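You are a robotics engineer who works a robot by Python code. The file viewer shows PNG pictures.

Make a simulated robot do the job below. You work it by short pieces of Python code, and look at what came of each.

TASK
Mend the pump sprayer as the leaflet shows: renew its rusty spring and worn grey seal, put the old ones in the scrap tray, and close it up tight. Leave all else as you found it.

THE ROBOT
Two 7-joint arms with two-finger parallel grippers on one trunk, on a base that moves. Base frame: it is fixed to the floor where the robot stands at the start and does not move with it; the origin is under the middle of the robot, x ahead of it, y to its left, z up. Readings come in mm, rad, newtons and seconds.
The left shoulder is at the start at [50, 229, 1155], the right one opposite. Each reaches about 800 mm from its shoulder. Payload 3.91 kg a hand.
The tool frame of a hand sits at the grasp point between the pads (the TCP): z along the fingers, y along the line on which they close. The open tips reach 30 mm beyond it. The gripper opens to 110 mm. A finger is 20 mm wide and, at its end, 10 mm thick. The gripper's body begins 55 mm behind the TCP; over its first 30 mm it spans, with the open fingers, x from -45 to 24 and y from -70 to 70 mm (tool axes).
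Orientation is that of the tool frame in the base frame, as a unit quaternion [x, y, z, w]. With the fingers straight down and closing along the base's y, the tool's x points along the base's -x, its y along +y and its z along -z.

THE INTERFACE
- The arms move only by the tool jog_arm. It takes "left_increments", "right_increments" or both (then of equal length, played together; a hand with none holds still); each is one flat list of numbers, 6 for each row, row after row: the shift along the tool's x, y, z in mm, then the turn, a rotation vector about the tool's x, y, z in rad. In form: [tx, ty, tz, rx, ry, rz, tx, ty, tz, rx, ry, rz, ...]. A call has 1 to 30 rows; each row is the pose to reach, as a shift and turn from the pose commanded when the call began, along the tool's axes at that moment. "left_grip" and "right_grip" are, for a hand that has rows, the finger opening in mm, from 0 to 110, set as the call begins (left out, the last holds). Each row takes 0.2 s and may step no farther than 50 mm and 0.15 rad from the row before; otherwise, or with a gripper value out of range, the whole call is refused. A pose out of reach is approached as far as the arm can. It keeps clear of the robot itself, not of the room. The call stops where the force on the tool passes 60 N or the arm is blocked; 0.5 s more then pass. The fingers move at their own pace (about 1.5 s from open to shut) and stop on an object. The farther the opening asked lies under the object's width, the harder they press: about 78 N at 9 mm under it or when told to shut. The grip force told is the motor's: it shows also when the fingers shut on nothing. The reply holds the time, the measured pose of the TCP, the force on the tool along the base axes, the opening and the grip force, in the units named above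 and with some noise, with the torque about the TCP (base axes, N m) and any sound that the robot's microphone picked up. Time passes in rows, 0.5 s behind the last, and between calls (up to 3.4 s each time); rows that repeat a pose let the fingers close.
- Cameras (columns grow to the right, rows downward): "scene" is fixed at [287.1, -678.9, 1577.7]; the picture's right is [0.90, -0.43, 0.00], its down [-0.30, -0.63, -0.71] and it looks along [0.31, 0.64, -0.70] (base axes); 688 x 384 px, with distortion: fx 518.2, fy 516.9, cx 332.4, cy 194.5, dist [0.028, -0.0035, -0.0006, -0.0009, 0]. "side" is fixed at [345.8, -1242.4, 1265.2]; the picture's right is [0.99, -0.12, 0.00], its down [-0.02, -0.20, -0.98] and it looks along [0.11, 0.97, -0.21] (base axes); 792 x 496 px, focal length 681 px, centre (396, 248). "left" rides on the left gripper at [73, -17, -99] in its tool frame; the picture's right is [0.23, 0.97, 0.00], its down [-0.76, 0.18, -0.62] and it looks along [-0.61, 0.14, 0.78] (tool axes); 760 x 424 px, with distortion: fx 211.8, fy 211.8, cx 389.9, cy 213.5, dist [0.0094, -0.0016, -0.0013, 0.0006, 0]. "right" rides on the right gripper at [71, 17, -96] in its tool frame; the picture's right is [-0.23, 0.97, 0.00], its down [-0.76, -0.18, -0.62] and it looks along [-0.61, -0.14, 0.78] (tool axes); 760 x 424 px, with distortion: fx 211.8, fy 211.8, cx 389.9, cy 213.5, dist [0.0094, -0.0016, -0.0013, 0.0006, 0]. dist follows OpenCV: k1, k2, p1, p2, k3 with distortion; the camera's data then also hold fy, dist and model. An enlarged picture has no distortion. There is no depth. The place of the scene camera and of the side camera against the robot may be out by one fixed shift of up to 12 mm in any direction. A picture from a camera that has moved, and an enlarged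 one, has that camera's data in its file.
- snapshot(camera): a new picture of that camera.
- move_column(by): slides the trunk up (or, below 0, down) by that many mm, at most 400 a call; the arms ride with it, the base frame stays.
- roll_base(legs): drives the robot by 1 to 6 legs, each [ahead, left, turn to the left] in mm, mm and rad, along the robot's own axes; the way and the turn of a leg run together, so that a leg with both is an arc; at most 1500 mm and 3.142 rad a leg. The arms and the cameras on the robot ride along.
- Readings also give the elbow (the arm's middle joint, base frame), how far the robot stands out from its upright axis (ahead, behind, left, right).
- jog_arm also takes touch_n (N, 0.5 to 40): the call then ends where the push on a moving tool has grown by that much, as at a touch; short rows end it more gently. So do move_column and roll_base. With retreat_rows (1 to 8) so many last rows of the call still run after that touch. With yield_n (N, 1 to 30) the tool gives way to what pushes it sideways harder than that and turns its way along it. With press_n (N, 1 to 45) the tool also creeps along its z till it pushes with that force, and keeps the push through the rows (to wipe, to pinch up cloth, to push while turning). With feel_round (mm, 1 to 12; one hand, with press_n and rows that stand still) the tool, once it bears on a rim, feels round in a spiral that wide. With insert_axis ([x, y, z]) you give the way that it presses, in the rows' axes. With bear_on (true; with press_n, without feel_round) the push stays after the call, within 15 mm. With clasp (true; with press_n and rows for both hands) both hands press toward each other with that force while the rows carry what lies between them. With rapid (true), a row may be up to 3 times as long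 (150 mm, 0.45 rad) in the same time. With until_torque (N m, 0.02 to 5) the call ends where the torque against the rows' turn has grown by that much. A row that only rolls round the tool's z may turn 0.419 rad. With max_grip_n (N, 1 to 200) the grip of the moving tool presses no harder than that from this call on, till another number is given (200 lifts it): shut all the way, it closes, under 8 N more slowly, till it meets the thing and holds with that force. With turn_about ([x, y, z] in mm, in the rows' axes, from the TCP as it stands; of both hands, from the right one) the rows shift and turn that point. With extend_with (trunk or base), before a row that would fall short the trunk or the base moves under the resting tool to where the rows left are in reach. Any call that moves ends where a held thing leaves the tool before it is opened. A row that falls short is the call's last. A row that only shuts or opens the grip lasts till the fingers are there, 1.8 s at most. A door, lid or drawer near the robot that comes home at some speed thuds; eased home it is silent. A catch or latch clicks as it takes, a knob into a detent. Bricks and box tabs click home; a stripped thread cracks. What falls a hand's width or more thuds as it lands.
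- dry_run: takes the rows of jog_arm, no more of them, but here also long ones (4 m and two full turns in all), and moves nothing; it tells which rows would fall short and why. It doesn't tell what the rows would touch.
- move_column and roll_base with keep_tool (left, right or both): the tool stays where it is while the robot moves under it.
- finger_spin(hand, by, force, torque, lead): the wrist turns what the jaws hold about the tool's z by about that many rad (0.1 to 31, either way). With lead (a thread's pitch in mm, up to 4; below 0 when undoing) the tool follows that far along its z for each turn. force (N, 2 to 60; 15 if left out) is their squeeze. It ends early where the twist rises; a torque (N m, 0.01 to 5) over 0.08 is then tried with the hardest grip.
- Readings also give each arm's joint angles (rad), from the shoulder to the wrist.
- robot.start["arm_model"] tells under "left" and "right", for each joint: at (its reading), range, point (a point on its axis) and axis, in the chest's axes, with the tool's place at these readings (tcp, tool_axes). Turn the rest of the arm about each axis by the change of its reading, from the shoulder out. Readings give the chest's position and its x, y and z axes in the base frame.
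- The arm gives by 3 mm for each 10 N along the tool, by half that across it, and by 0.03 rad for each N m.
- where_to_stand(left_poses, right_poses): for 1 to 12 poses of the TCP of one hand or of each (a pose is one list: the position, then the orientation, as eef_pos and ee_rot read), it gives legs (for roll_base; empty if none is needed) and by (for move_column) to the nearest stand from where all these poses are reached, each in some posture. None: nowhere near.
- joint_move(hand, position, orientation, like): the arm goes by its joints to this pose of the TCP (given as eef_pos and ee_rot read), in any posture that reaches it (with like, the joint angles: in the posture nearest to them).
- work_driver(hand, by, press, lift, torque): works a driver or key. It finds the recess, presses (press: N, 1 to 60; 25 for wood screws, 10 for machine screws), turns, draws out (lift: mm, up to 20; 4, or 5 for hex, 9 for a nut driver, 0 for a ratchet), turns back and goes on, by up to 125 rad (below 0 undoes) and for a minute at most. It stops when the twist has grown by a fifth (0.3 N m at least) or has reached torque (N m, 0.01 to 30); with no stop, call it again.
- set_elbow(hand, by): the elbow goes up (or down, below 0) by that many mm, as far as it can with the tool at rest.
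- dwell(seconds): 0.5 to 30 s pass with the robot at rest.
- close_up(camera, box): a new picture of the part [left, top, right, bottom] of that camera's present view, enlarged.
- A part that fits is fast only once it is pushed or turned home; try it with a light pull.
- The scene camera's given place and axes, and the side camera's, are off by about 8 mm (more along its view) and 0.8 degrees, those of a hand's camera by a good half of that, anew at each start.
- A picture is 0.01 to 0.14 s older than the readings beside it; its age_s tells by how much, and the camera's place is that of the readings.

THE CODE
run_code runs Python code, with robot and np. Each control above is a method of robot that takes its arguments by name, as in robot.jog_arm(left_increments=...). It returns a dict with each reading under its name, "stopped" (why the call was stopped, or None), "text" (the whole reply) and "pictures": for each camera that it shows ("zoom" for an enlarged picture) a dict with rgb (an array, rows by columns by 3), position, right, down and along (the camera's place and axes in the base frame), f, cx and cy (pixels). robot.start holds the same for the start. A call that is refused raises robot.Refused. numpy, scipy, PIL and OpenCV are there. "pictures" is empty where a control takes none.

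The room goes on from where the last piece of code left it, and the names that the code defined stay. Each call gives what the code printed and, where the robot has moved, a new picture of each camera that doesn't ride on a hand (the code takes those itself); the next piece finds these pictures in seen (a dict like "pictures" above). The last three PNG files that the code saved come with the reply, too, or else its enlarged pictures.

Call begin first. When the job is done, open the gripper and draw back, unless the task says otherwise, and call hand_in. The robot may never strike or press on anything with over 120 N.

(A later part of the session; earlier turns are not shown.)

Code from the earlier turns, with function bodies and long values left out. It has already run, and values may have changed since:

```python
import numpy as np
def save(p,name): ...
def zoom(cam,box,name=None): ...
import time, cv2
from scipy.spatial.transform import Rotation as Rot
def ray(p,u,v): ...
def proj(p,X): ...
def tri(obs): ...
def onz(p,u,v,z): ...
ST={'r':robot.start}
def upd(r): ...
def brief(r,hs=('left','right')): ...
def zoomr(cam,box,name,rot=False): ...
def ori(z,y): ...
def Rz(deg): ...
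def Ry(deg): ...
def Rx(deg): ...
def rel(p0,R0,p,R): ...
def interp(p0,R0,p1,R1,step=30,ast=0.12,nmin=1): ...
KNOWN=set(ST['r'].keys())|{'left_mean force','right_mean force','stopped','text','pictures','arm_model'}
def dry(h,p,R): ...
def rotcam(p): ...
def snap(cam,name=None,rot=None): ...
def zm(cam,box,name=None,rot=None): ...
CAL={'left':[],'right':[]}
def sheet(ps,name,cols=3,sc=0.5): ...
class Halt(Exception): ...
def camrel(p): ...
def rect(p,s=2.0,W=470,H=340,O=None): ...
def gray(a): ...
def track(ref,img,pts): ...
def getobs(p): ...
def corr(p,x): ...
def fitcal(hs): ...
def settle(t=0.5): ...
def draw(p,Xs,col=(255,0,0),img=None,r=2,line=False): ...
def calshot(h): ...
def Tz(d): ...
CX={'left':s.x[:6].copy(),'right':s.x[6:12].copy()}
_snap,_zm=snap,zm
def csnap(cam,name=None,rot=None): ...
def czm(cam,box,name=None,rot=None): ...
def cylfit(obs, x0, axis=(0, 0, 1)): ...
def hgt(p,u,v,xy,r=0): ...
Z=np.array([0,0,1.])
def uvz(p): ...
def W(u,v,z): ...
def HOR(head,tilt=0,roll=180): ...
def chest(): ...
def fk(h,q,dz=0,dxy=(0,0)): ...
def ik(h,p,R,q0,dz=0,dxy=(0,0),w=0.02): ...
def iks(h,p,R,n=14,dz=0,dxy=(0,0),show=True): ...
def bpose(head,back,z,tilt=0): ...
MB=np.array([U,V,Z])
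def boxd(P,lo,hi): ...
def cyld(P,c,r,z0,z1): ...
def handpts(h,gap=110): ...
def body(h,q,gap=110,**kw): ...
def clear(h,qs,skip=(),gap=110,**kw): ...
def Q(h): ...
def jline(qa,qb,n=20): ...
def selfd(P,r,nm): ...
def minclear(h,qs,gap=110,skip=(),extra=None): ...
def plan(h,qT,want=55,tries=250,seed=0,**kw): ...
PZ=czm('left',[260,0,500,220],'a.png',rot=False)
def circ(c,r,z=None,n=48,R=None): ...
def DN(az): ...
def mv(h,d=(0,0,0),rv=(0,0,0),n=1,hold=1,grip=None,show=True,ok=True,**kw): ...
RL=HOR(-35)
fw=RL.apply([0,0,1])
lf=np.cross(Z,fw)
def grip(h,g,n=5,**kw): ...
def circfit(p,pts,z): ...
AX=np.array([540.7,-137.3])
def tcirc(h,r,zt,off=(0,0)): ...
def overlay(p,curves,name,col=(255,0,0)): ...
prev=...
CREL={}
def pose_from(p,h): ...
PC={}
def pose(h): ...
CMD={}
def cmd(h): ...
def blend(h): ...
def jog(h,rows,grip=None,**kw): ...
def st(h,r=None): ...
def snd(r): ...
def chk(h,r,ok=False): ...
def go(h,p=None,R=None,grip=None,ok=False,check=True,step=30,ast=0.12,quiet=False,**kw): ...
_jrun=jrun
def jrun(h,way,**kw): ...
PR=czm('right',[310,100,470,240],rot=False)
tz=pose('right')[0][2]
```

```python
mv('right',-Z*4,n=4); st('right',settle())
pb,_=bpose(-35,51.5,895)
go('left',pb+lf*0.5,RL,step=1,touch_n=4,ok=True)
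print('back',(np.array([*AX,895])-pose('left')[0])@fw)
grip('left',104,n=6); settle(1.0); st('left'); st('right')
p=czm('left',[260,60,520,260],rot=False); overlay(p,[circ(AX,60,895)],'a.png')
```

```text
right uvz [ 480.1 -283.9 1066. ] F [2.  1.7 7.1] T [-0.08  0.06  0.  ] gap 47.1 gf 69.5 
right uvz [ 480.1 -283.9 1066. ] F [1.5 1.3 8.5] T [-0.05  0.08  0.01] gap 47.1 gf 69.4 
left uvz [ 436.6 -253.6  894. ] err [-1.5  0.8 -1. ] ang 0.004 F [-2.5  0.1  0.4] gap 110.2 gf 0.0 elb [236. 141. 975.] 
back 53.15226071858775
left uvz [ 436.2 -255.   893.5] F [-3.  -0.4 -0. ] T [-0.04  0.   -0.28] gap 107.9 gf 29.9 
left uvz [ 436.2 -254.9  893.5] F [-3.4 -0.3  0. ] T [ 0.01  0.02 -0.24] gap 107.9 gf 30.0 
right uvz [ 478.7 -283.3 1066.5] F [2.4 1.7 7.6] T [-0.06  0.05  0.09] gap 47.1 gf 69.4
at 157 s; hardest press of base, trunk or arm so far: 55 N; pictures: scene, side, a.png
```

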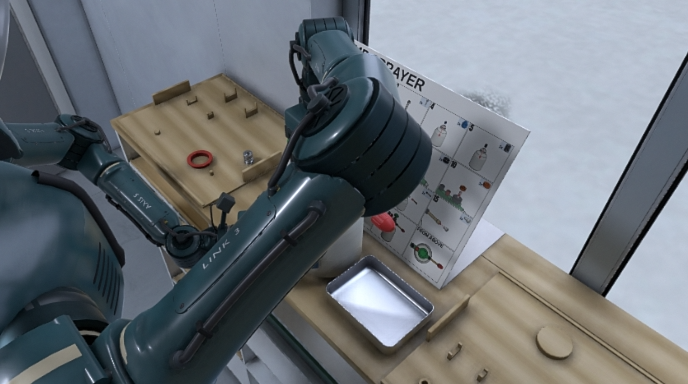

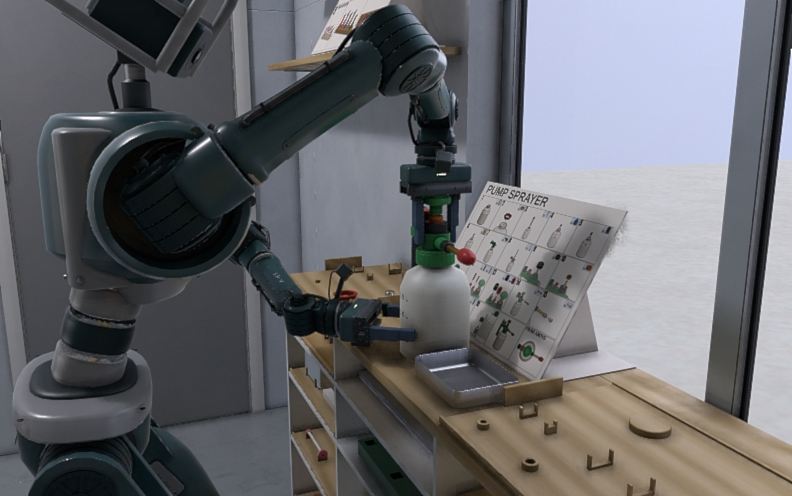

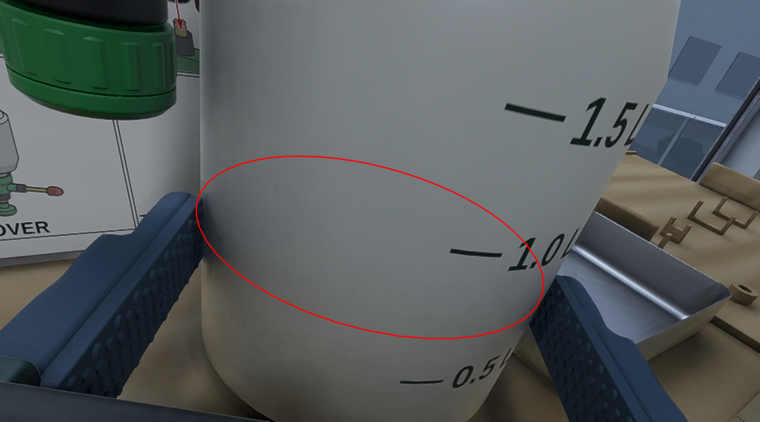

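```python
def mark():
    "azimuth of the left end of the 1.5 L line, from the left camera"
    p=czm('left',[380,70,520,170],rot=False); g=cv2.cvtColor(np.asarray(p['rgb']).astype('uint8'),cv2.COLOR_RGB2GRAY)
    return p
def tw(h,a,n=2,dz=0,hold=1,**kw):
    "turn about the tool's own z; a>0 is counterclockwise from above for a hand pointing down"
    rows=[[0,0,-dz*k/n,0,0,-a*k/n] for k in range(1,n+1)]; rows+=[rows[-1]]*hold
    r=jog(h,rows,**kw); chk(h,r,True); return r
def az(h):
    x=MB@pose(h)[1].apply([1,0,0]); return round(float(np.degrees(np.arctan2(x[1],x[0]))),1)
M=[mark()]
for k in range(5):
    r=tw('right',0.03,until_torque=1.0); settle(); print(az('right'),r['stopped']); st('right'); st('left'); M.append(mark())
    if abs(ST['r']['right_wrist_torque'][2])>1.5 or ST['r']['left_gripper_force']<10: break
sheet(M,'a.png',cols=3)
```

```text
-93.8 None
right uvz [ 479.9 -282.8 1066.6] F [2.9 1.1 7.5] T [-0.06  0.1  -0.25] gap 47.1 gf 69.6 
left uvz [ 436.9 -253.8  893.9] F [-4.  -0.2  0.3] T [-0.02 -0.   -0.08] gap 107.0 gf 25.4 
-92.5 None
right uvz [ 481.1 -284.1 1066.9] F [1.9 1.6 5. ] T [-0.01  0.09 -0.41] gap 47.1 gf 69.8 
left uvz [ 436.2 -252.7  894.5] F [-4.5 -0.5  0.4] T [ 0.04 -0.05  0.11] gap 106.4 gf 19.7 
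-91.1 None
right uvz [ 480.6 -284.  1066.8] F [3.6 1.7 4.3] T [ 0.11 -0.03 -0.62] gap 47.1 gf 69.2 
left uvz [ 435.8 -253.   893.3] F [-5.5 -0.3  0.6] T [ 0.02 -0.06  0.3 ] gap 105.8 gf 14.5 
-89.4 None
right uvz [ 481.2 -283.6 1067.1] F [4.3 1.1 4.1] T [ 0.02 -0.16 -0.56] gap 47.1 gf 69.7 
left uvz [ 435.9 -252.6  893.3] F [-6.3  1.2  0.8] T [ 0.05 -0.06  0.3 ] gap 105.0 gf 7.2
at 162 s; hardest press of base, trunk or arm so far: 55 N; pictures: scene, side, a.png
```

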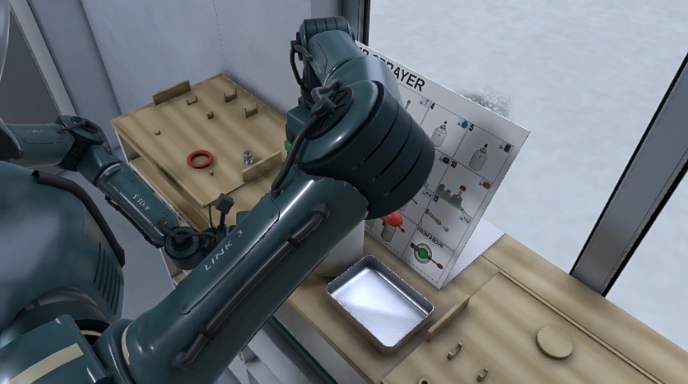

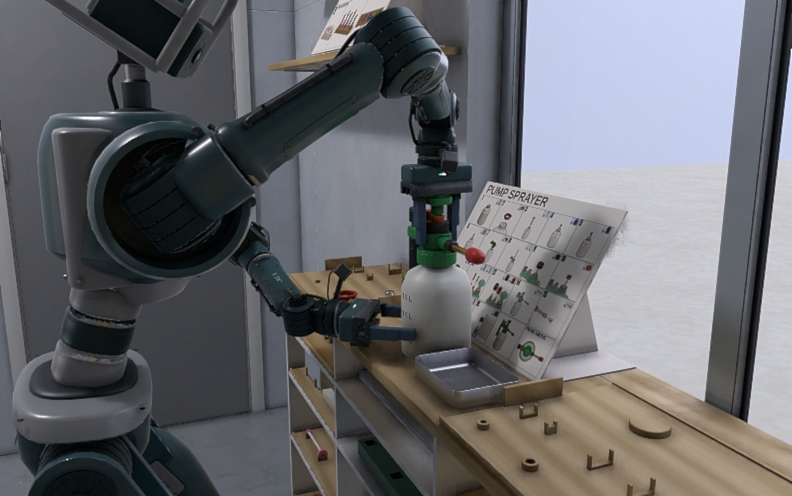

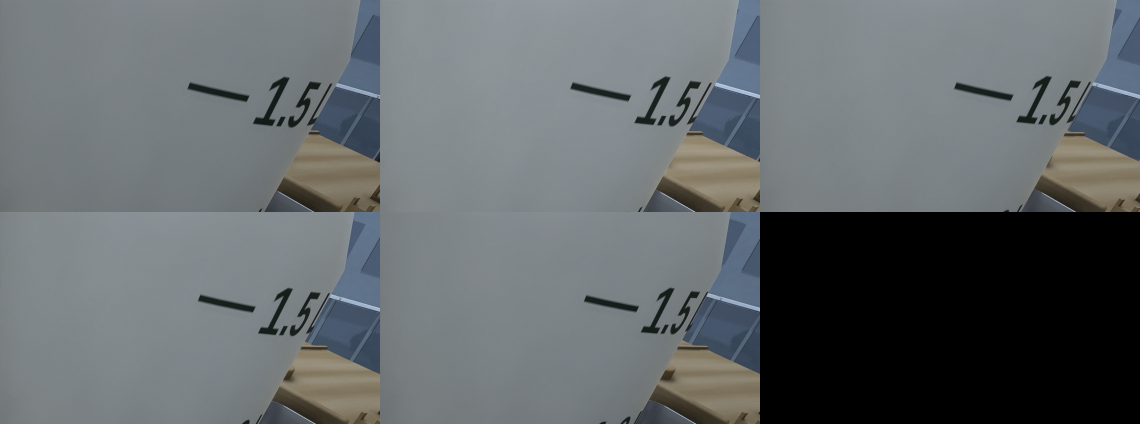

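```python
grip('left',110); mv('left',-fw*3,n=2)
mv('right',Z*4,n=2); st('right',settle())
p=czm('left',[260,60,520,260],rot=False); overlay(p,[circ(AX,60,895),circ(AX,60,850),circ(AX,60,955)],'a.png')
print(pose('right')[1].apply([0,0,1]))
r=jog('right',[[0]*6]*8,press_n=38,bear_on=True); chk('right',r,True); st('right',r); st('right',settle())
A=czm('side',[350,160,520,280],'b.png')
```

```text
left uvz [ 434.3 -252.3  894.4] F [-0.4 -0.2  0.1] T [-0.01 -0.01  0.03] gap 109.7 gf 0.1 
left uvz [ 434.7 -252.3  894.6] F [-1.1 -0.2 -0.2] T [0.   0.05 0.  ] gap 109.7 gf 0.1 
right uvz [ 481.  -283.2 1068.1] F [0.1 0.7 0.2] T [-0.02 -0.13 -0.03] gap 47.1 gf 69.8 
right uvz [ 481.  -283.2 1068.1] F [ 0.2  0.3 -0.4] T [ 0.01 -0.11 -0.02] gap 47.1 gf 69.7 
[ 0.00406661  0.00123389 -0.99999097]
  >> right_still pressing with 38
right uvz [ 480.7 -283.1 1068. ] F [ 0.6 -1.3 28.9] T [-0.29  0.44  0.06] gap 47.1 gf 69.8 
right uvz [ 480.8 -283.1 1068. ] F [ 1.1 -1.7 37.2] T [-0.35  0.38  0.04] gap 47.1 gf 69.4
at 168 s; hardest press of base, trunk or arm so far: 55 N; pictures: scene, side, a.png, b.png
```

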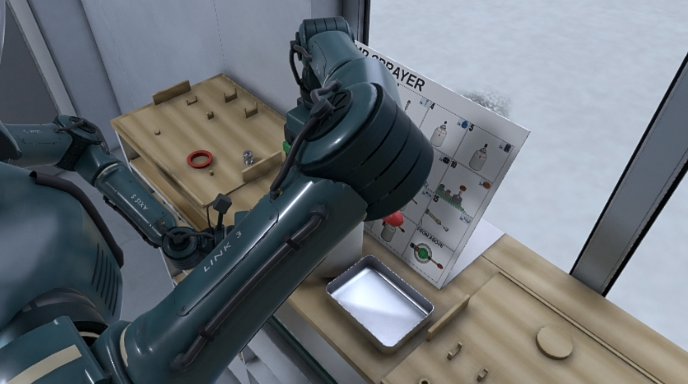

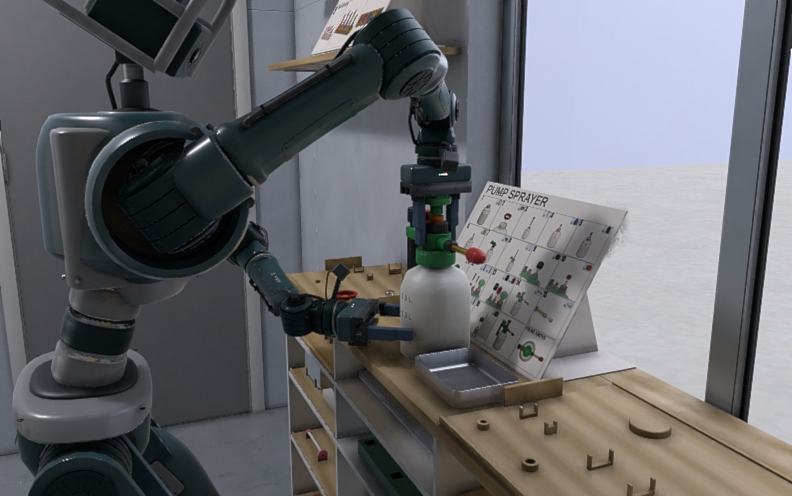

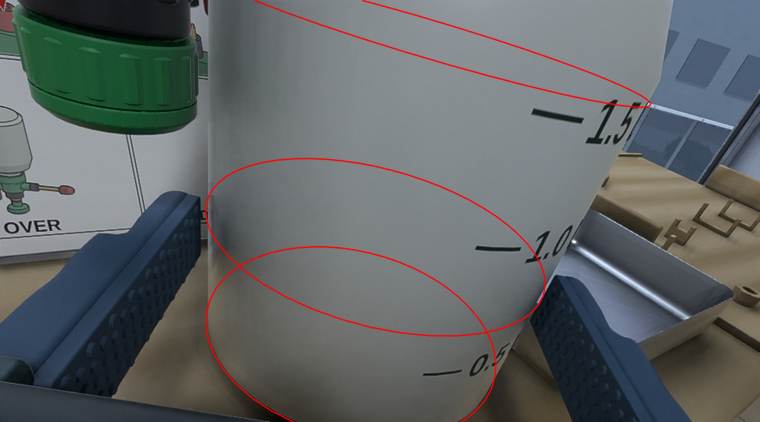

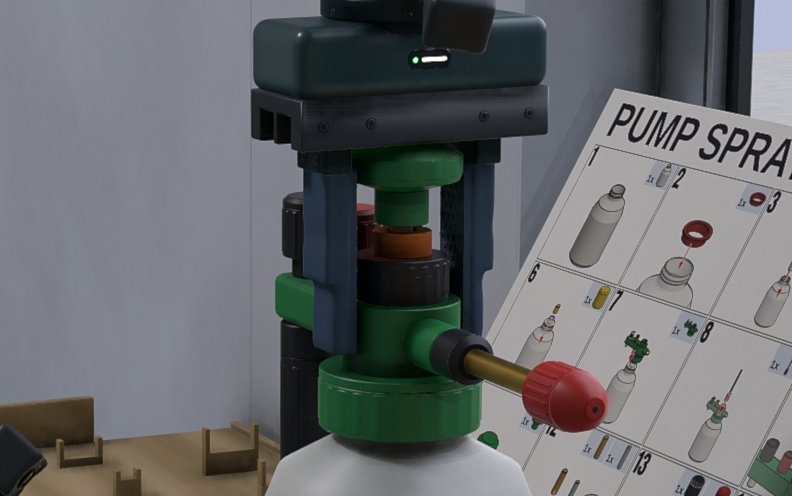

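```python
r=mv('left',fw*7,n=7,touch_n=6); 
grip('left',102,n=6); settle(1.0); st('left'); st('right')
M=[mark()]
for k in range(5):
    r=tw('right',0.03,press_n=38,bear_on=True); settle(); print(az('right'),r['stopped']); st('right'); st('left'); M.append(mark())
    if abs(ST['r']['right_wrist_torque'][2])>2.0 or ST['r']['left_gripper_force']<10: break
sheet(M,'a.png',cols=3)
```

```text
>> right_still pressing with 38
left uvz [ 438.7 -254.7  895. ] F [-4.9  0.3  2.5] T [-0.1   0.01 -0.14] gap 109.9 gf 2.6 
  >> right_still pressing with 38
left uvz [ 436.2 -254.6  893.4] F [-7.9  1.5  2.3] T [-0.02 -0.02  0.03] gap 106.7 gf 45.4 
left uvz [ 436.3 -254.5  893.4] F [-8.5  1.8  2.3] T [-0.07 -0.01  0.03] gap 106.7 gf 45.2 
right uvz [ 480.7 -282.7 1066.5] F [ 3.  -1.6 35.8] T [-0.27  0.43 -0.04] gap 47.1 gf 70.3 
  >> right_still pressing with 38
-87.9 None
right uvz [ 480.8 -284.7 1067.3] F [ 2.9 -1.3 37. ] T [-0.13  0.44 -0.7 ] gap 47.1 gf 68.9 
left uvz [ 438.2 -254.3  893.2] F [-8.4  0.8  2.4] T [-0.05 -0.04  0.18] gap 106.7 gf 45.6 
  >> right_still pressing with 38
-86.6 None
right uvz [ 482.1 -283.1 1067.2] F [ 3.4 -2.5 37.7] T [-0.12  0.41 -0.91] gap 47.1 gf 69.4 
left uvz [ 437.5 -255.2  893.4] F [-8.8  1.1  2.2] T [-0.04 -0.03  0.39] gap 106.1 gf 42.5 
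  >> right_still pressing with 38
-85.4 None
right uvz [ 482.2 -283.5 1066.1] F [ 6.1  0.  37.2] T [-0.13  0.44 -1.05] gap 47.1 gf 69.5 
left uvz [ 435.7 -253.9  893.8] F [-9.6  1.5  2.2] T [-0.01 -0.07  0.5 ] gap 106.3 gf 39.3 
  >> right_still pressing with 38
-83.6 None
right uvz [ 482.4 -283.3 1065.3] F [ 5.6 -0.8 37.4] T [-0.1   0.46 -1.08] gap 47.1 gf 68.8 
left uvz [ 435.6 -253.8  893.8] F [-9.6  1.6  2.4] T [-0.03 -0.11  0.55] gap 106.1 gf 38.2 
  >> right_still pressing with 38
-81.8 None
right uvz [ 482.1 -282.1 1066.1] F [ 5.8 -1.4 38.6] T [-0.07  0.46 -0.97] gap 46.7 gf 68.6 
left uvz [ 437.  -253.   892.6] F [-9.6  1.5  2.5] T [-0.02 -0.11  0.61] gap 105.7 gf 37.7
at 180 s; hardest press of base, trunk or arm so far: 55 N; pictures: scene, side, a.png
```

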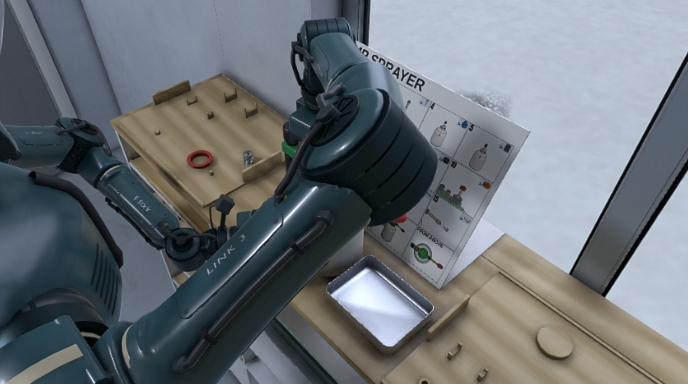

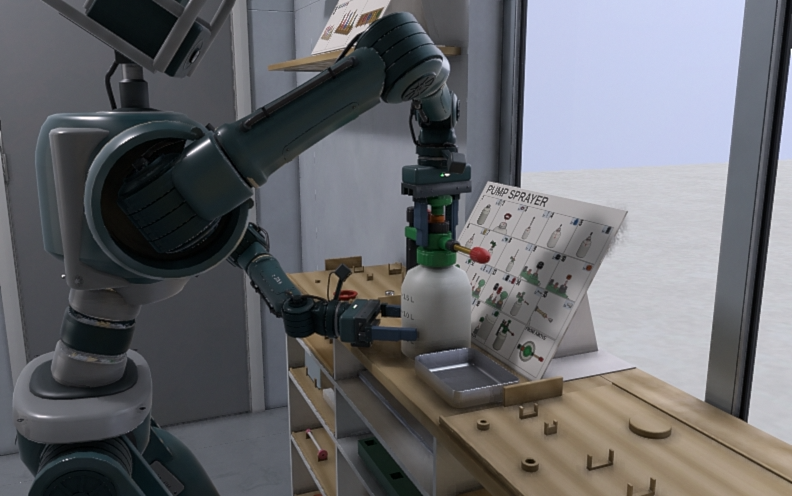

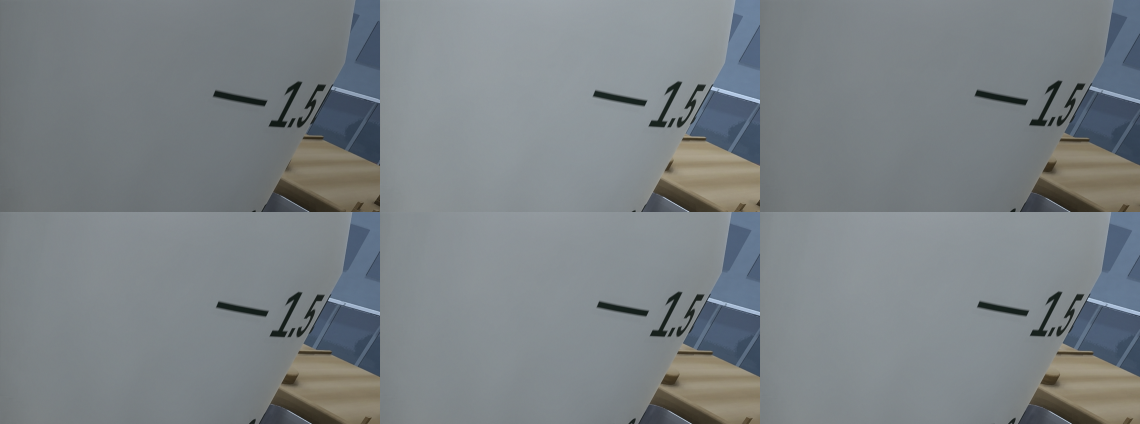

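```python
PR=czm('right',[310,100,470,240],rot=False)
overlay(PR,[tcirc('right',24,12.3),tcirc('right',33,40)],'a.png')
PR=czm('right',[270,20,510,240],'b.png',rot=False)
A=czm('side',[350,160,520,280],'c.png')
```

```text
at 180 s; hardest press of base, trunk or arm so far: 55 N; pictures: a.png, b.png, c.png
```

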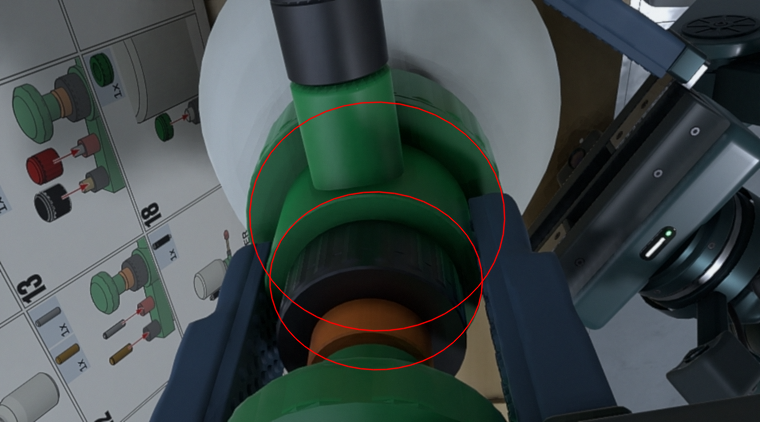

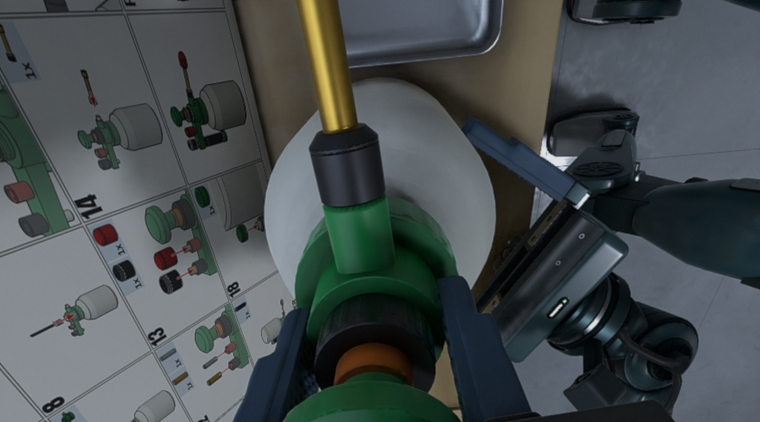

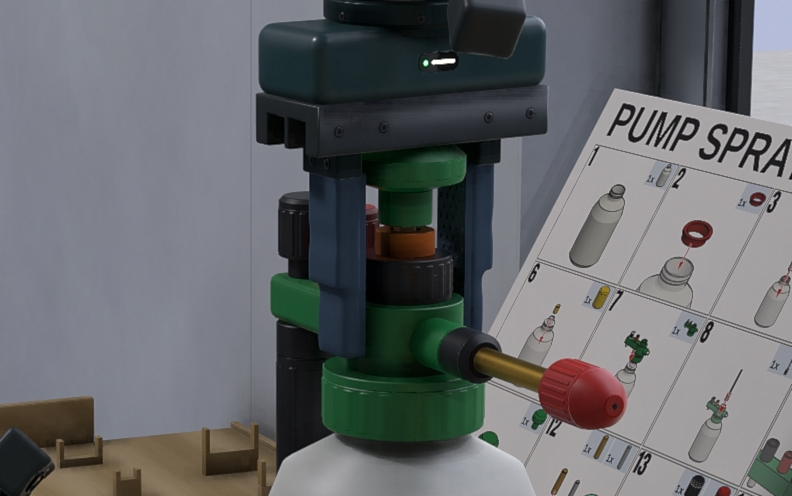

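```python
def fkpose(h): 
    t,R,_,_=fk(h,Q(h)); return t,R
def pose(h):
    key=ST['r']['t']
    if h not in PC or PC[h][0]!=key:
        t1,R1=pose_from(robot.snapshot(camera=h)['pictures'][h],h); r=ST['r']
        t2,R2=np.array(r[h+'_eef_pos']),Rot.from_quat(r[h+'_ee_rot'])
        PC[h]=(key,((t1+t2)/2,R1*Rot.from_rotvec(0.3*(R1.inv()*R2).as_rotvec())))
    return PC[h][1]
def refit(q,h):
    "put a hand picture on the fused pose"
    p=dict(q['raw']); t,R=pose(h); M=(R*CREL[h][1]).as_matrix()
    if p.get('rot'): M=M@np.diag([-1,-1,1])
    p['position']=t+R.apply(CREL[h][0]); p['right'],p['down'],p['along']=M.T
    o=corr(p,CX[h]); o['raw']=q['raw']; o['tcp']=(t,R); return o
def czm(cam,box,name=None,rot=False):
    p=_zm(cam,box,name,rot); q=corr(p,CX[cam]); q['raw']=p
    return refit(q,cam) if cam in('left','right') else q
def csnap(cam,name=None,rot=False):
    p=_snap(cam,name,rot); q=corr(p,CX[cam]); q['raw']=p
    return refit(q,cam) if cam in('left','right') else q
tw('right',-0.03,press_n=30,bear_on=True)
mv('left',-fw*5,n=2,grip=110,hold=3)
r=jog('right',[[0]*6]*10,press_n=3); chk('right',r,True); st('right',settle())
grip('right',66); mv('right',Z*3,n=1); st('right',settle())
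CMD.clear()
go('right',pose('right')[0]+Z*70,DN(az('right')))
PR=czm('right',[300,95,470,225],'a.png')
```

```text
>> right_still pressing with 30
  >> right_still pressing with 30
left uvz [ 437.5 -251.7  894.3] F [ 0.2 -0.2  0.2] T [ 0.03 -0.01  0.01] gap 109.8 gf 0.0 
right uvz [ 481.  -282.9 1065.6] F [2.7 2.8 3.2] T [ 0.33 -0.22 -0.04] gap 46.7 gf 68.7 
right uvz [ 481.  -282.8 1065.7] F [ 0.1  0.1 -0.3] T [ 0.01 -0.01 -0.01] gap 65.8 gf 0.0 
right uvz [ 481.1 -282.7 1066.8] F [ 0.1 -0.4 -0.2] T [ 0.    0.   -0.01] gap 65.8 gf 0.2 
right uvz [ 480.2 -282.9 1066.6] F [ 0.2 -0.1 -0.1] T [ 0.03 -0.02  0.  ] gap 65.8 gf 0.2 
right uvz [ 478.  -282.  1137.1] err [-2.2  1.   0.5] ang 0.004 F [-0.1 -0.   0.1] gap 65.8 gf 0.1 elb [ 295. -518. 1345.]
at 190 s; hardest press of base, trunk or arm so far: 55 N; pictures: scene, side, a.png
```

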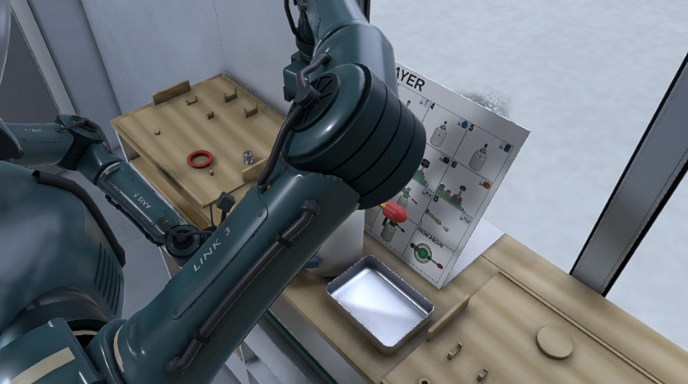

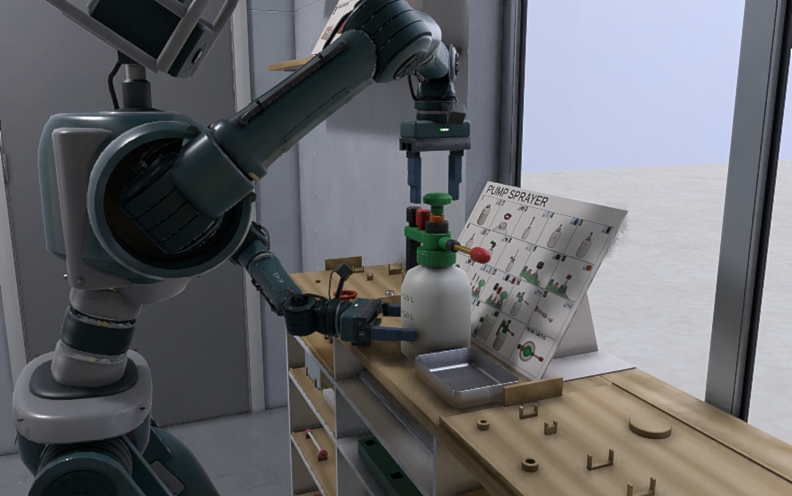

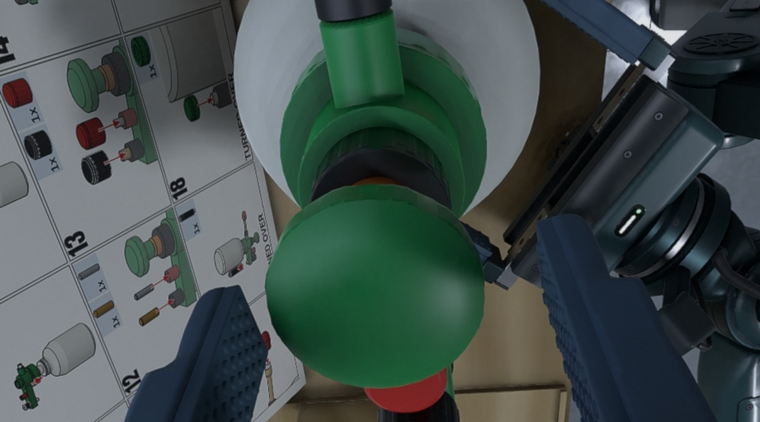

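```python
print('knob',circfit(PR,[(266,290),(484,290),(375,387),(375,196),(300,358),(452,358)],1113.5))
go('right',[*AX,1165],DN(-20))
PR=czm('right',[290,60,520,215],'a.png')
```

```text
knob (array([ 541.9, -134.7,   24.3]), np.float64(0.5))
right uvz [ 481.7 -284.1 1165.2] err [1.8 0.3 0.2] ang 0.005 F [-0.3 -0.3 -0.1] gap 65.8 gf 0.0 elb [ 306. -526. 1326.]
at 192 s; hardest press of base, trunk or arm so far: 55 N; pictures: scene, side, a.png
```

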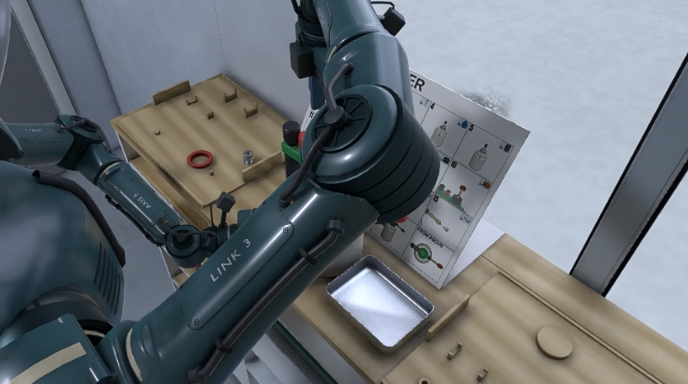

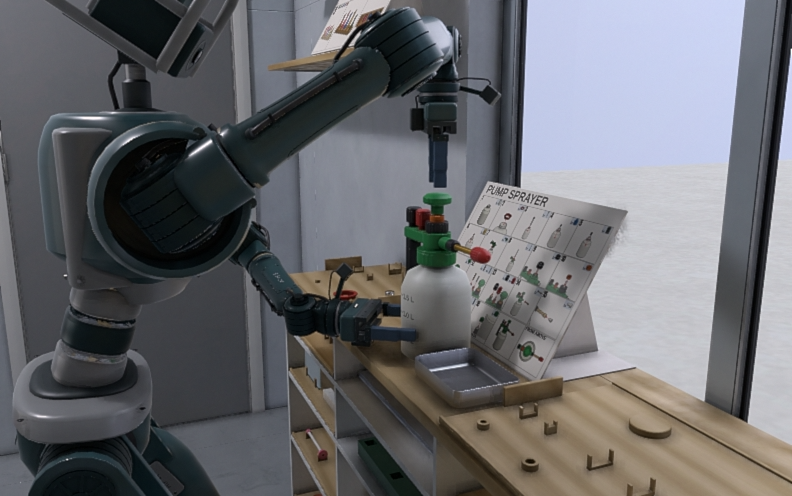

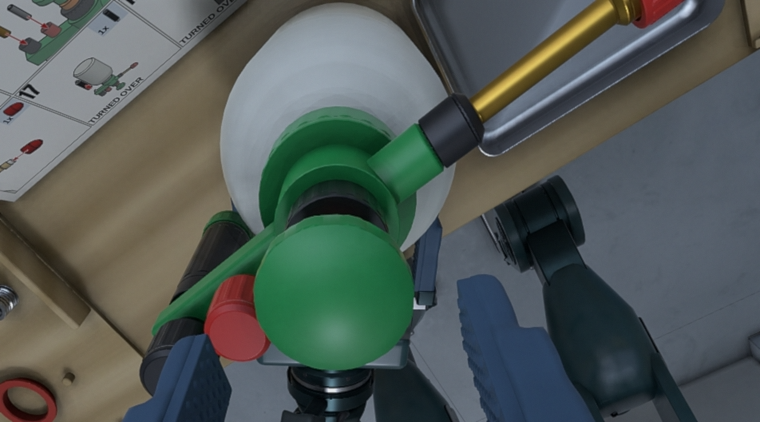

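```python
kc=circfit(PR,[(254,293),(413,293),(334,370),(278,350),(390,349),(334,225)],1113.5); print(kc)
c=kc[0][:2]
def pol(P): d=MB@np.array([*(P[:2]-c),0]); return round(float(np.hypot(*d[:2])),1),round(float(np.degrees(np.arctan2(d[1],d[0]))),1)
for n,u,v,z_ in[('lance',600,14,1040),('lance2',480,108,1040),('stub a',418,123,1040),('stub b',443,170,1040),('red',237,332,1086),('bar top edge',215,282,1052),('bar top edge2',165,325,1052),('bar bot edge',272,224,1033),('bar bot edge',180,298,1033)]:
    print(n,pol(onz(PR,u,v,z_)))
```

```text
(array([ 540.9, -134.9,   24.3]), np.float64(0.2))
lance (111.5, -85.4)
lance2 (66.2, -85.6)
stub a (46.8, -73.8)
stub b (45.6, -98.6)
red (44.5, 92.2)
bar top edge (54.4, 80.4)
bar top edge2 (85.4, 86.2)
bar bot edge (27.2, 66.2)
bar bot edge (81.2, 85.2)
at 192 s; hardest press of base, trunk or arm so far: 55 N; pictures: none, as the robot has not moved
```

```python
AX=np.array([541.3,-135.0]); BU=uvz([*AX,0])
go('right',[*AX,1140],DN(-51),grip=62)
go('right',[*AX,1075],DN(-51),step=10,touch_n=4)
PR=czm('right',[310,100,470,240]); tz=pose('right')[0][2]
overlay(PR,[tcirc('right',24,tz-1053.7),tcirc('right',19.3,tz-1074),tcirc('right',33,tz-1026)],'a.png')
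go('right',[*AX,1062],DN(-51),step=2,touch_n=3,ok=True)
PR=czm('right',[310,100,470,240]); tz=pose('right')[0][2]
overlay(PR,[tcirc('right',24,tz-1053.7),tcirc('right',19.3,tz-1074),tcirc('right',33,tz-1026)],'b.png')
A=czm('side',[350,160,520,280],'c.png')
```

```text
right uvz [ 481.1 -283.3 1139.4] err [-0.1 -1.  -0.6] ang 0.002 F [0.  0.1 0. ] gap 61.7 gf 0.1 elb [ 304. -527. 1329.] 
right uvz [ 481.9 -282.6 1074.9] err [ 0.7 -0.3 -0.1] ang 0.003 F [-0.  -0.1 -0. ] gap 61.7 gf 0.1 elb [ 320. -529. 1308.] 
right uvz [ 481.8 -282.5 1064.5] err [ 0.6 -0.2  2.5] ang 0.001 F [-0.   0.2  0.7] gap 61.7 gf 0.0 elb [ 318. -532. 1303.] STOP stopped in row 7 (right hand): the force on the tool changed by as much as was a
at 200 s; hardest press of base, trunk or arm so far: 55 N; pictures: scene, side, a.png, b.png, c.png
```

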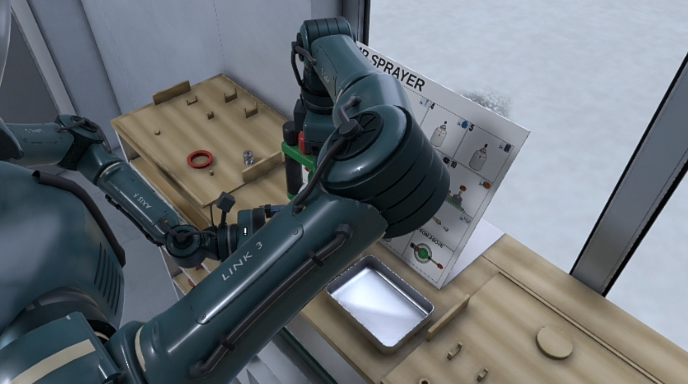

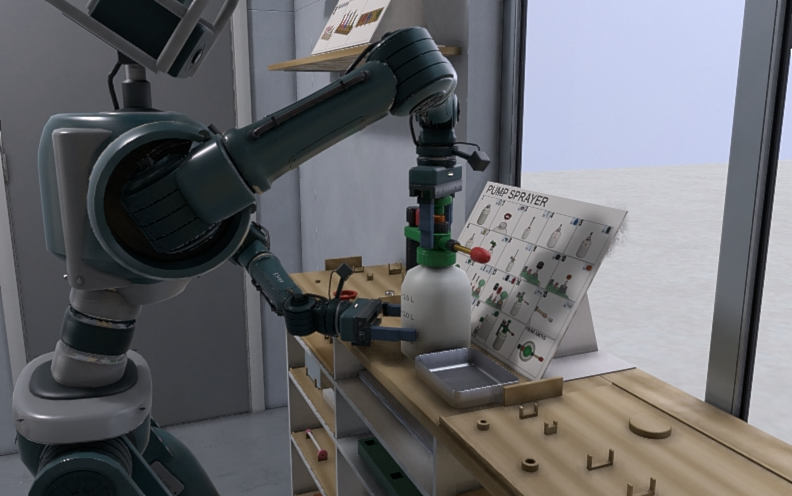

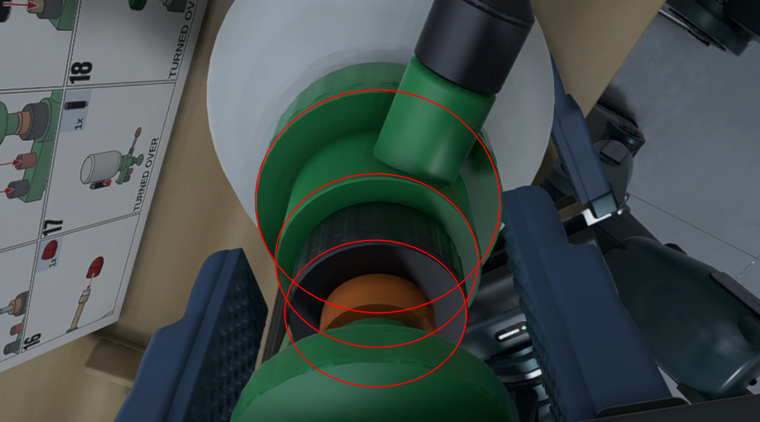

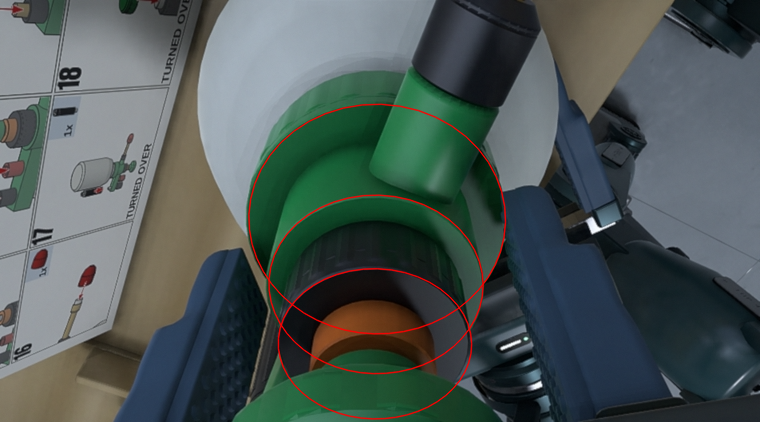

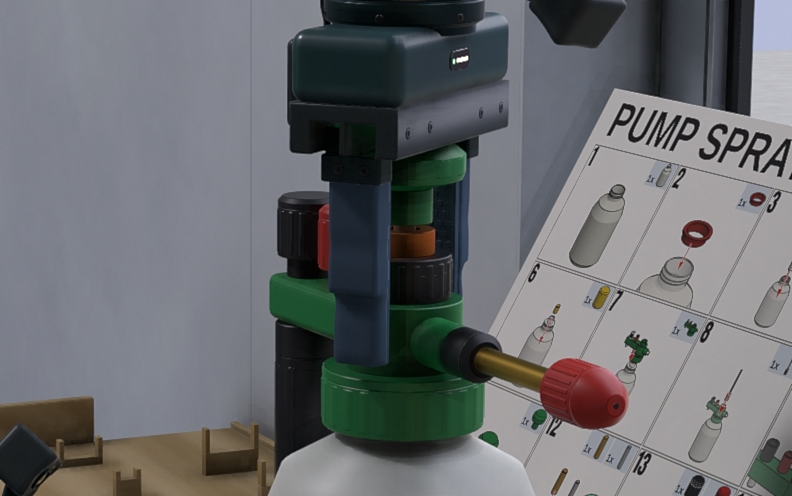

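```python
tw('right',0.05); grip('right',30,n=6)
r=jog('right',[[0]*6]*10,press_n=40,bear_on=True); chk('right',r,True); st('right',settle())
p=czm('left',[260,60,520,260]); overlay(p,[circ(AX,60,895)],'b.png')
r=mv('left',fw*9,n=9,touch_n=7); 
grip('left',101,n=6); settle(1.0); st('left'); st('right')
M=[mark()]; N=[czm('right',[300,40,500,240])]
def snd(r):
    for k in r:
        if k not in KNOWN and 'joints allow' not in k and 'so far' not in k and 'stopped in' not in k and 'still pressing' not in k: print('  >>',k,r[k])
for k in range(6):
    r=tw('right',0.03,press_n=40,bear_on=True); settle(); print(az('right'),r['stopped']); st('right'); st('left'); M.append(mark()); N.append(czm('right',[300,40,500,240]))
    if abs(ST['r']['right_wrist_torque'][2])>2.2 or ST['r']['left_gripper_force']<12: break
sheet(M+N,'a.png',cols=len(M),sc=0.3)
```

```text
right uvz [ 482.4 -282.5 1064.9] F [ 0.3  0.1 -0.1] T [-0.    0.03  0.  ] gap 46.5 gf 78.0 
  >> right_still pressing with 40
right uvz [ 481.3 -282.6 1064.8] F [ 1.  -3.4 40.8] T [-0.33  0.54  0.06] gap 46.5 gf 77.7 
  >> right_still pressing with 40
left uvz [ 438.6 -252.   893.4] F [ 0.6  0.7 -0.2] T [-0.02 -0.    0.09] gap 109.8 gf 0.0 STOP stopped in row 8 (left hand): the force on the tool changed by as much as was asked; the c
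  >> right_still pressing with 40
left uvz [ 435.7 -252.6  894.6] F [-4.7  4.5  0. ] T [-0.1   0.01  0.36] gap 106.2 gf 41.0 
left uvz [ 435.7 -252.6  894.6] F [-5.7  5.1  0.1] T [-0.04  0.    0.38] gap 106.2 gf 40.7 
right uvz [ 482.3 -282.6 1065.5] F [ 2.3 -3.8 39.7] T [-0.31  0.5  -0.16] gap 46.5 gf 78.4 
-48.4 None
right uvz [ 482.4 -282.7 1065.5] F [ 1.5 -4.  39.6] T [-0.3   0.57 -0.76] gap 46.5 gf 78.1 
left uvz [ 436.3 -252.9  894.5] F [-5.7  4.3  0.5] T [-0.04  0.01  0.5 ] gap 106.2 gf 40.0 
-47.0 None
right uvz [ 482.3 -282.5 1064.9] F [ 2.3 -4.6 38.6] T [-0.18  0.42 -0.96] gap 46.5 gf 78.0 
left uvz [ 436.3 -252.8  893.9] F [-6.3  4.9  0.1] T [-0.1  -0.02  0.66] gap 105.6 gf 37.2 
-45.7 None
right uvz [ 482.7 -283.  1065.1] F [ 3.6 -3.2 40.7] T [-0.11  0.44 -1.3 ] gap 46.5 gf 78.1 
left uvz [ 436.5 -253.   894.2] F [-7.   4.1  0.6] T [-0.09  0.02  0.87] gap 105.7 gf 36.2 
-44.5 None
right uvz [ 484.1 -282.7 1064.4] F [ 4.1 -2.7 38.3] T [-0.16  0.48 -1.51] gap 46.7 gf 78.2 
left uvz [ 436.  -252.7  894.7] F [-7.7  3.5  0.9] T [-0.07  0.01  1.14] gap 105.2 gf 34.3 
-41.6 None
right uvz [ 485.2 -282.9 1064.5] F [ 8.8 -4.4 41.2] T [-0.1   0.52 -0.9 ] gap 46.6 gf 78.3 
left uvz [ 435.7 -249.6  894.4] F [-9.7 10.2  1.4] T [-0.   -0.07  0.66] gap 101.9 gf 4.6
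at 217 s; hardest press of base, trunk or arm so far: 55 N; pictures: scene, side, b.png, a.png
```

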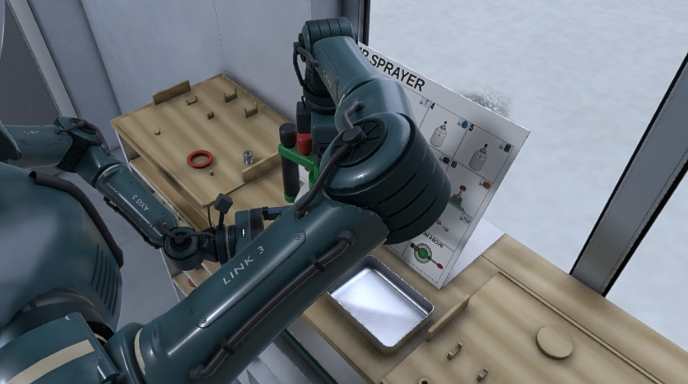

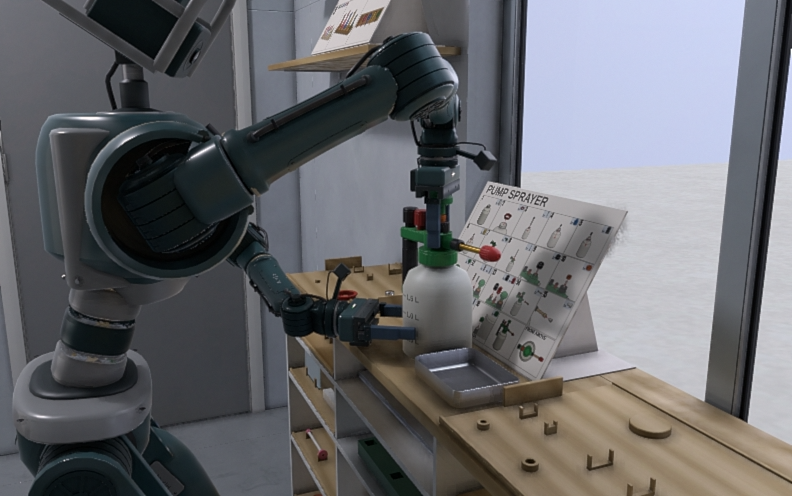

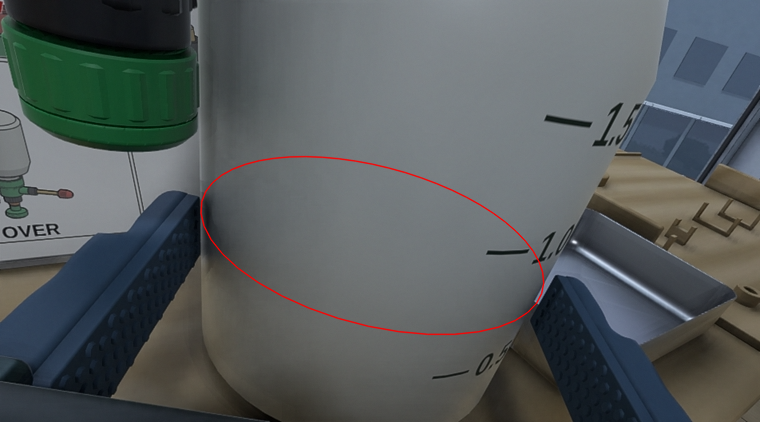

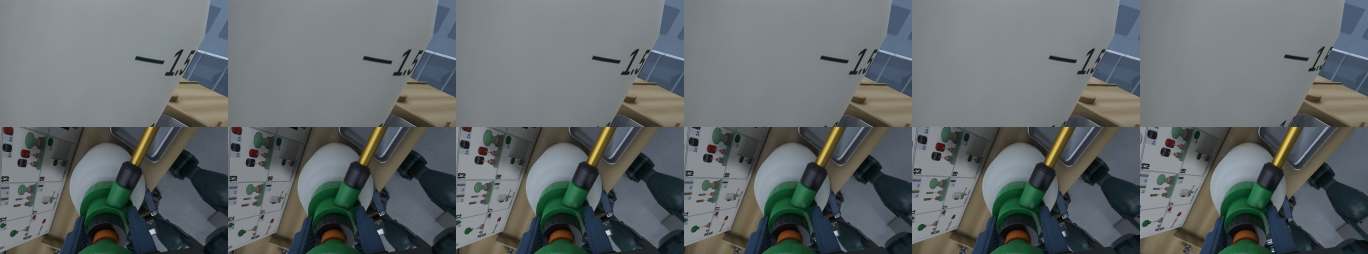

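```python
tw('right',-0.025,press_n=30,bear_on=True)
mv('left',-fw*8,n=2,grip=110,hold=3)
r=jog('right',[[0]*6]*10,press_n=3); chk('right',r,True); st('right',settle())
CMD.clear()
go('left',*bpose(-35,140,905))
def rz(p,u,v,c):
    o,d=ray(p,u,v); dh=np.hypot(*d[:2]); t=((np.asarray(c)-o[:2])@d[:2])/dh**2; P=o+d*t
    return round(float(np.hypot(*(P[:2]-c))),1),round(float(P[2]),1)
for uv in[(530,195),(532,130),(515,105),(497,80),(499,70),(297,135),(305,105),(326,70),(355,58),(382,48)]: print(uv,rz(PZ,*uv,np.array([525.7,-135.6])))
A=czm('side',[385,245,485,310],'a.png')
print(ST['r']['right_joint angles'])
```

```text
left uvz [ 433.3 -249.3  893.2] F [-0.3 -0.2  0. ] T [-0.01  0.01 -0.01] gap 109.7 gf 0.1 
right uvz [ 482.4 -283.1 1064.7] F [1.5 0.  3.2] T [ 0.21 -0.06 -0.07] gap 46.7 gf 77.8 
left uvz [ 363.7 -202.8  905.3] err [-2.8 -0.7  0.3] ang 0.007 F [-0.3  0.1  0.2] gap 109.7 gf 0.1 elb [185. 198. 988.] 
(530, 195) (59.4, 961.5)
(532, 130) (49.2, 986.4)
(515, 105) (38.0, 993.4)
(497, 80) (26.6, 1000.1)
(499, 70) (26.2, 1003.6)
(297, 135) (60.2, 958.2)
(305, 105) (57.7, 970.5)
(326, 70) (50.0, 985.1)
(355, 58) (38.2, 992.3)
(382, 48) (27.2, 998.6)
[2.072, 0.209, -1.97, 1.424, -1.04, 1.382, 1.775]
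at 224 s; hardest press of base, trunk or arm so far: 55 N; pictures: scene, side, a.png
```

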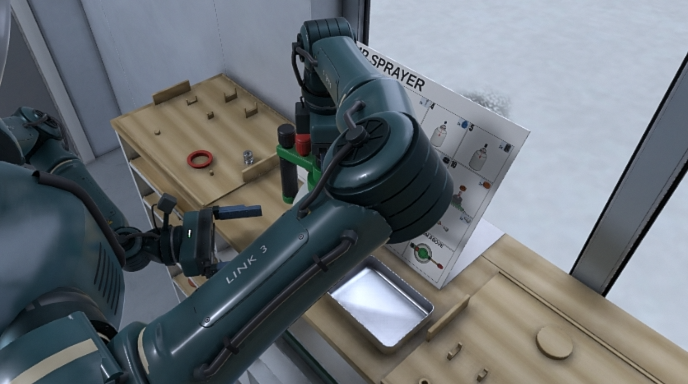

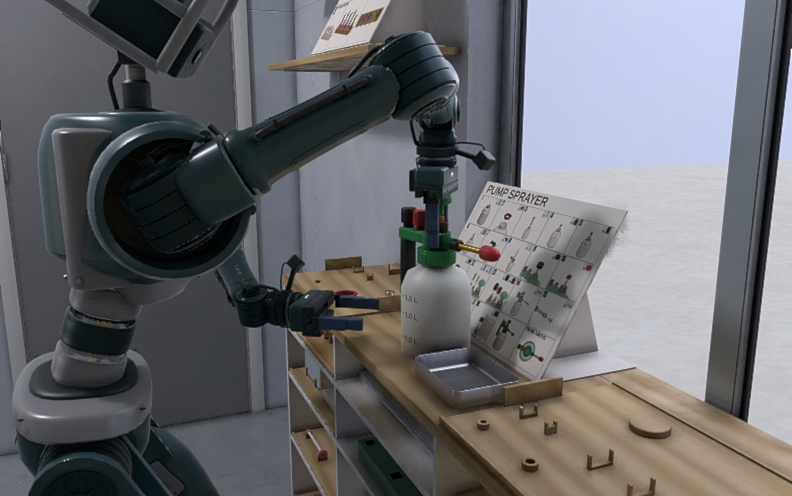

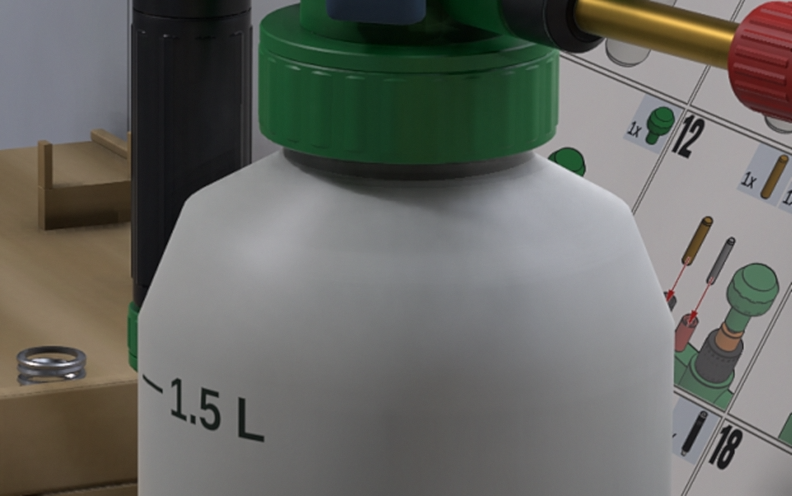

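```python
a0=az('right'); t0=pose('right')[0]; print(a0,uvz(t0))
grip('right',62); CMD.clear()
go('right',t0+Z*90,DN(a0-2))
go('right',t0+Z*90,DN(a0+88),ast=0.14); go('right',t0+Z*90,DN(a0+177),ast=0.14)
print(Q('right'))
PR=czm('right',[280,95,500,235],'a.png')
```

```text
-40.9 [ 482.4 -282.9 1064.8]
right uvz [ 482.5 -283.2 1064.9] F [0.2 0.2 0.3] T [-0.01 -0.01  0.03] gap 61.6 gf 0.1 
right uvz [ 480.6 -283.1 1150.1] err [-1.9 -0.2 -4.7] ang 0.011 F [-0.3 -0.1  0. ] gap 61.6 gf 0.0 elb [ 305. -524. 1326.] 
right uvz [ 482.  -281.7 1152.4] err [-0.5  1.2 -2.4] ang 0.012 F [ 0.1 -0.2  0.1] gap 61.6 gf 0.1 elb [ 325. -531. 1297.] 
right uvz [ 482.3 -281.9 1154.2] err [-0.2  0.9 -0.6] ang 0.007 F [ 0.1 -0.4 -0. ] gap 61.6 gf 0.0 elb [ 337. -530. 1272.] 
[ 1.948  0.206 -1.527  1.265 -1.246  1.798 -1.272]
at 234 s; hardest press of base, trunk or arm so far: 55 N; pictures: scene, side, a.png
```

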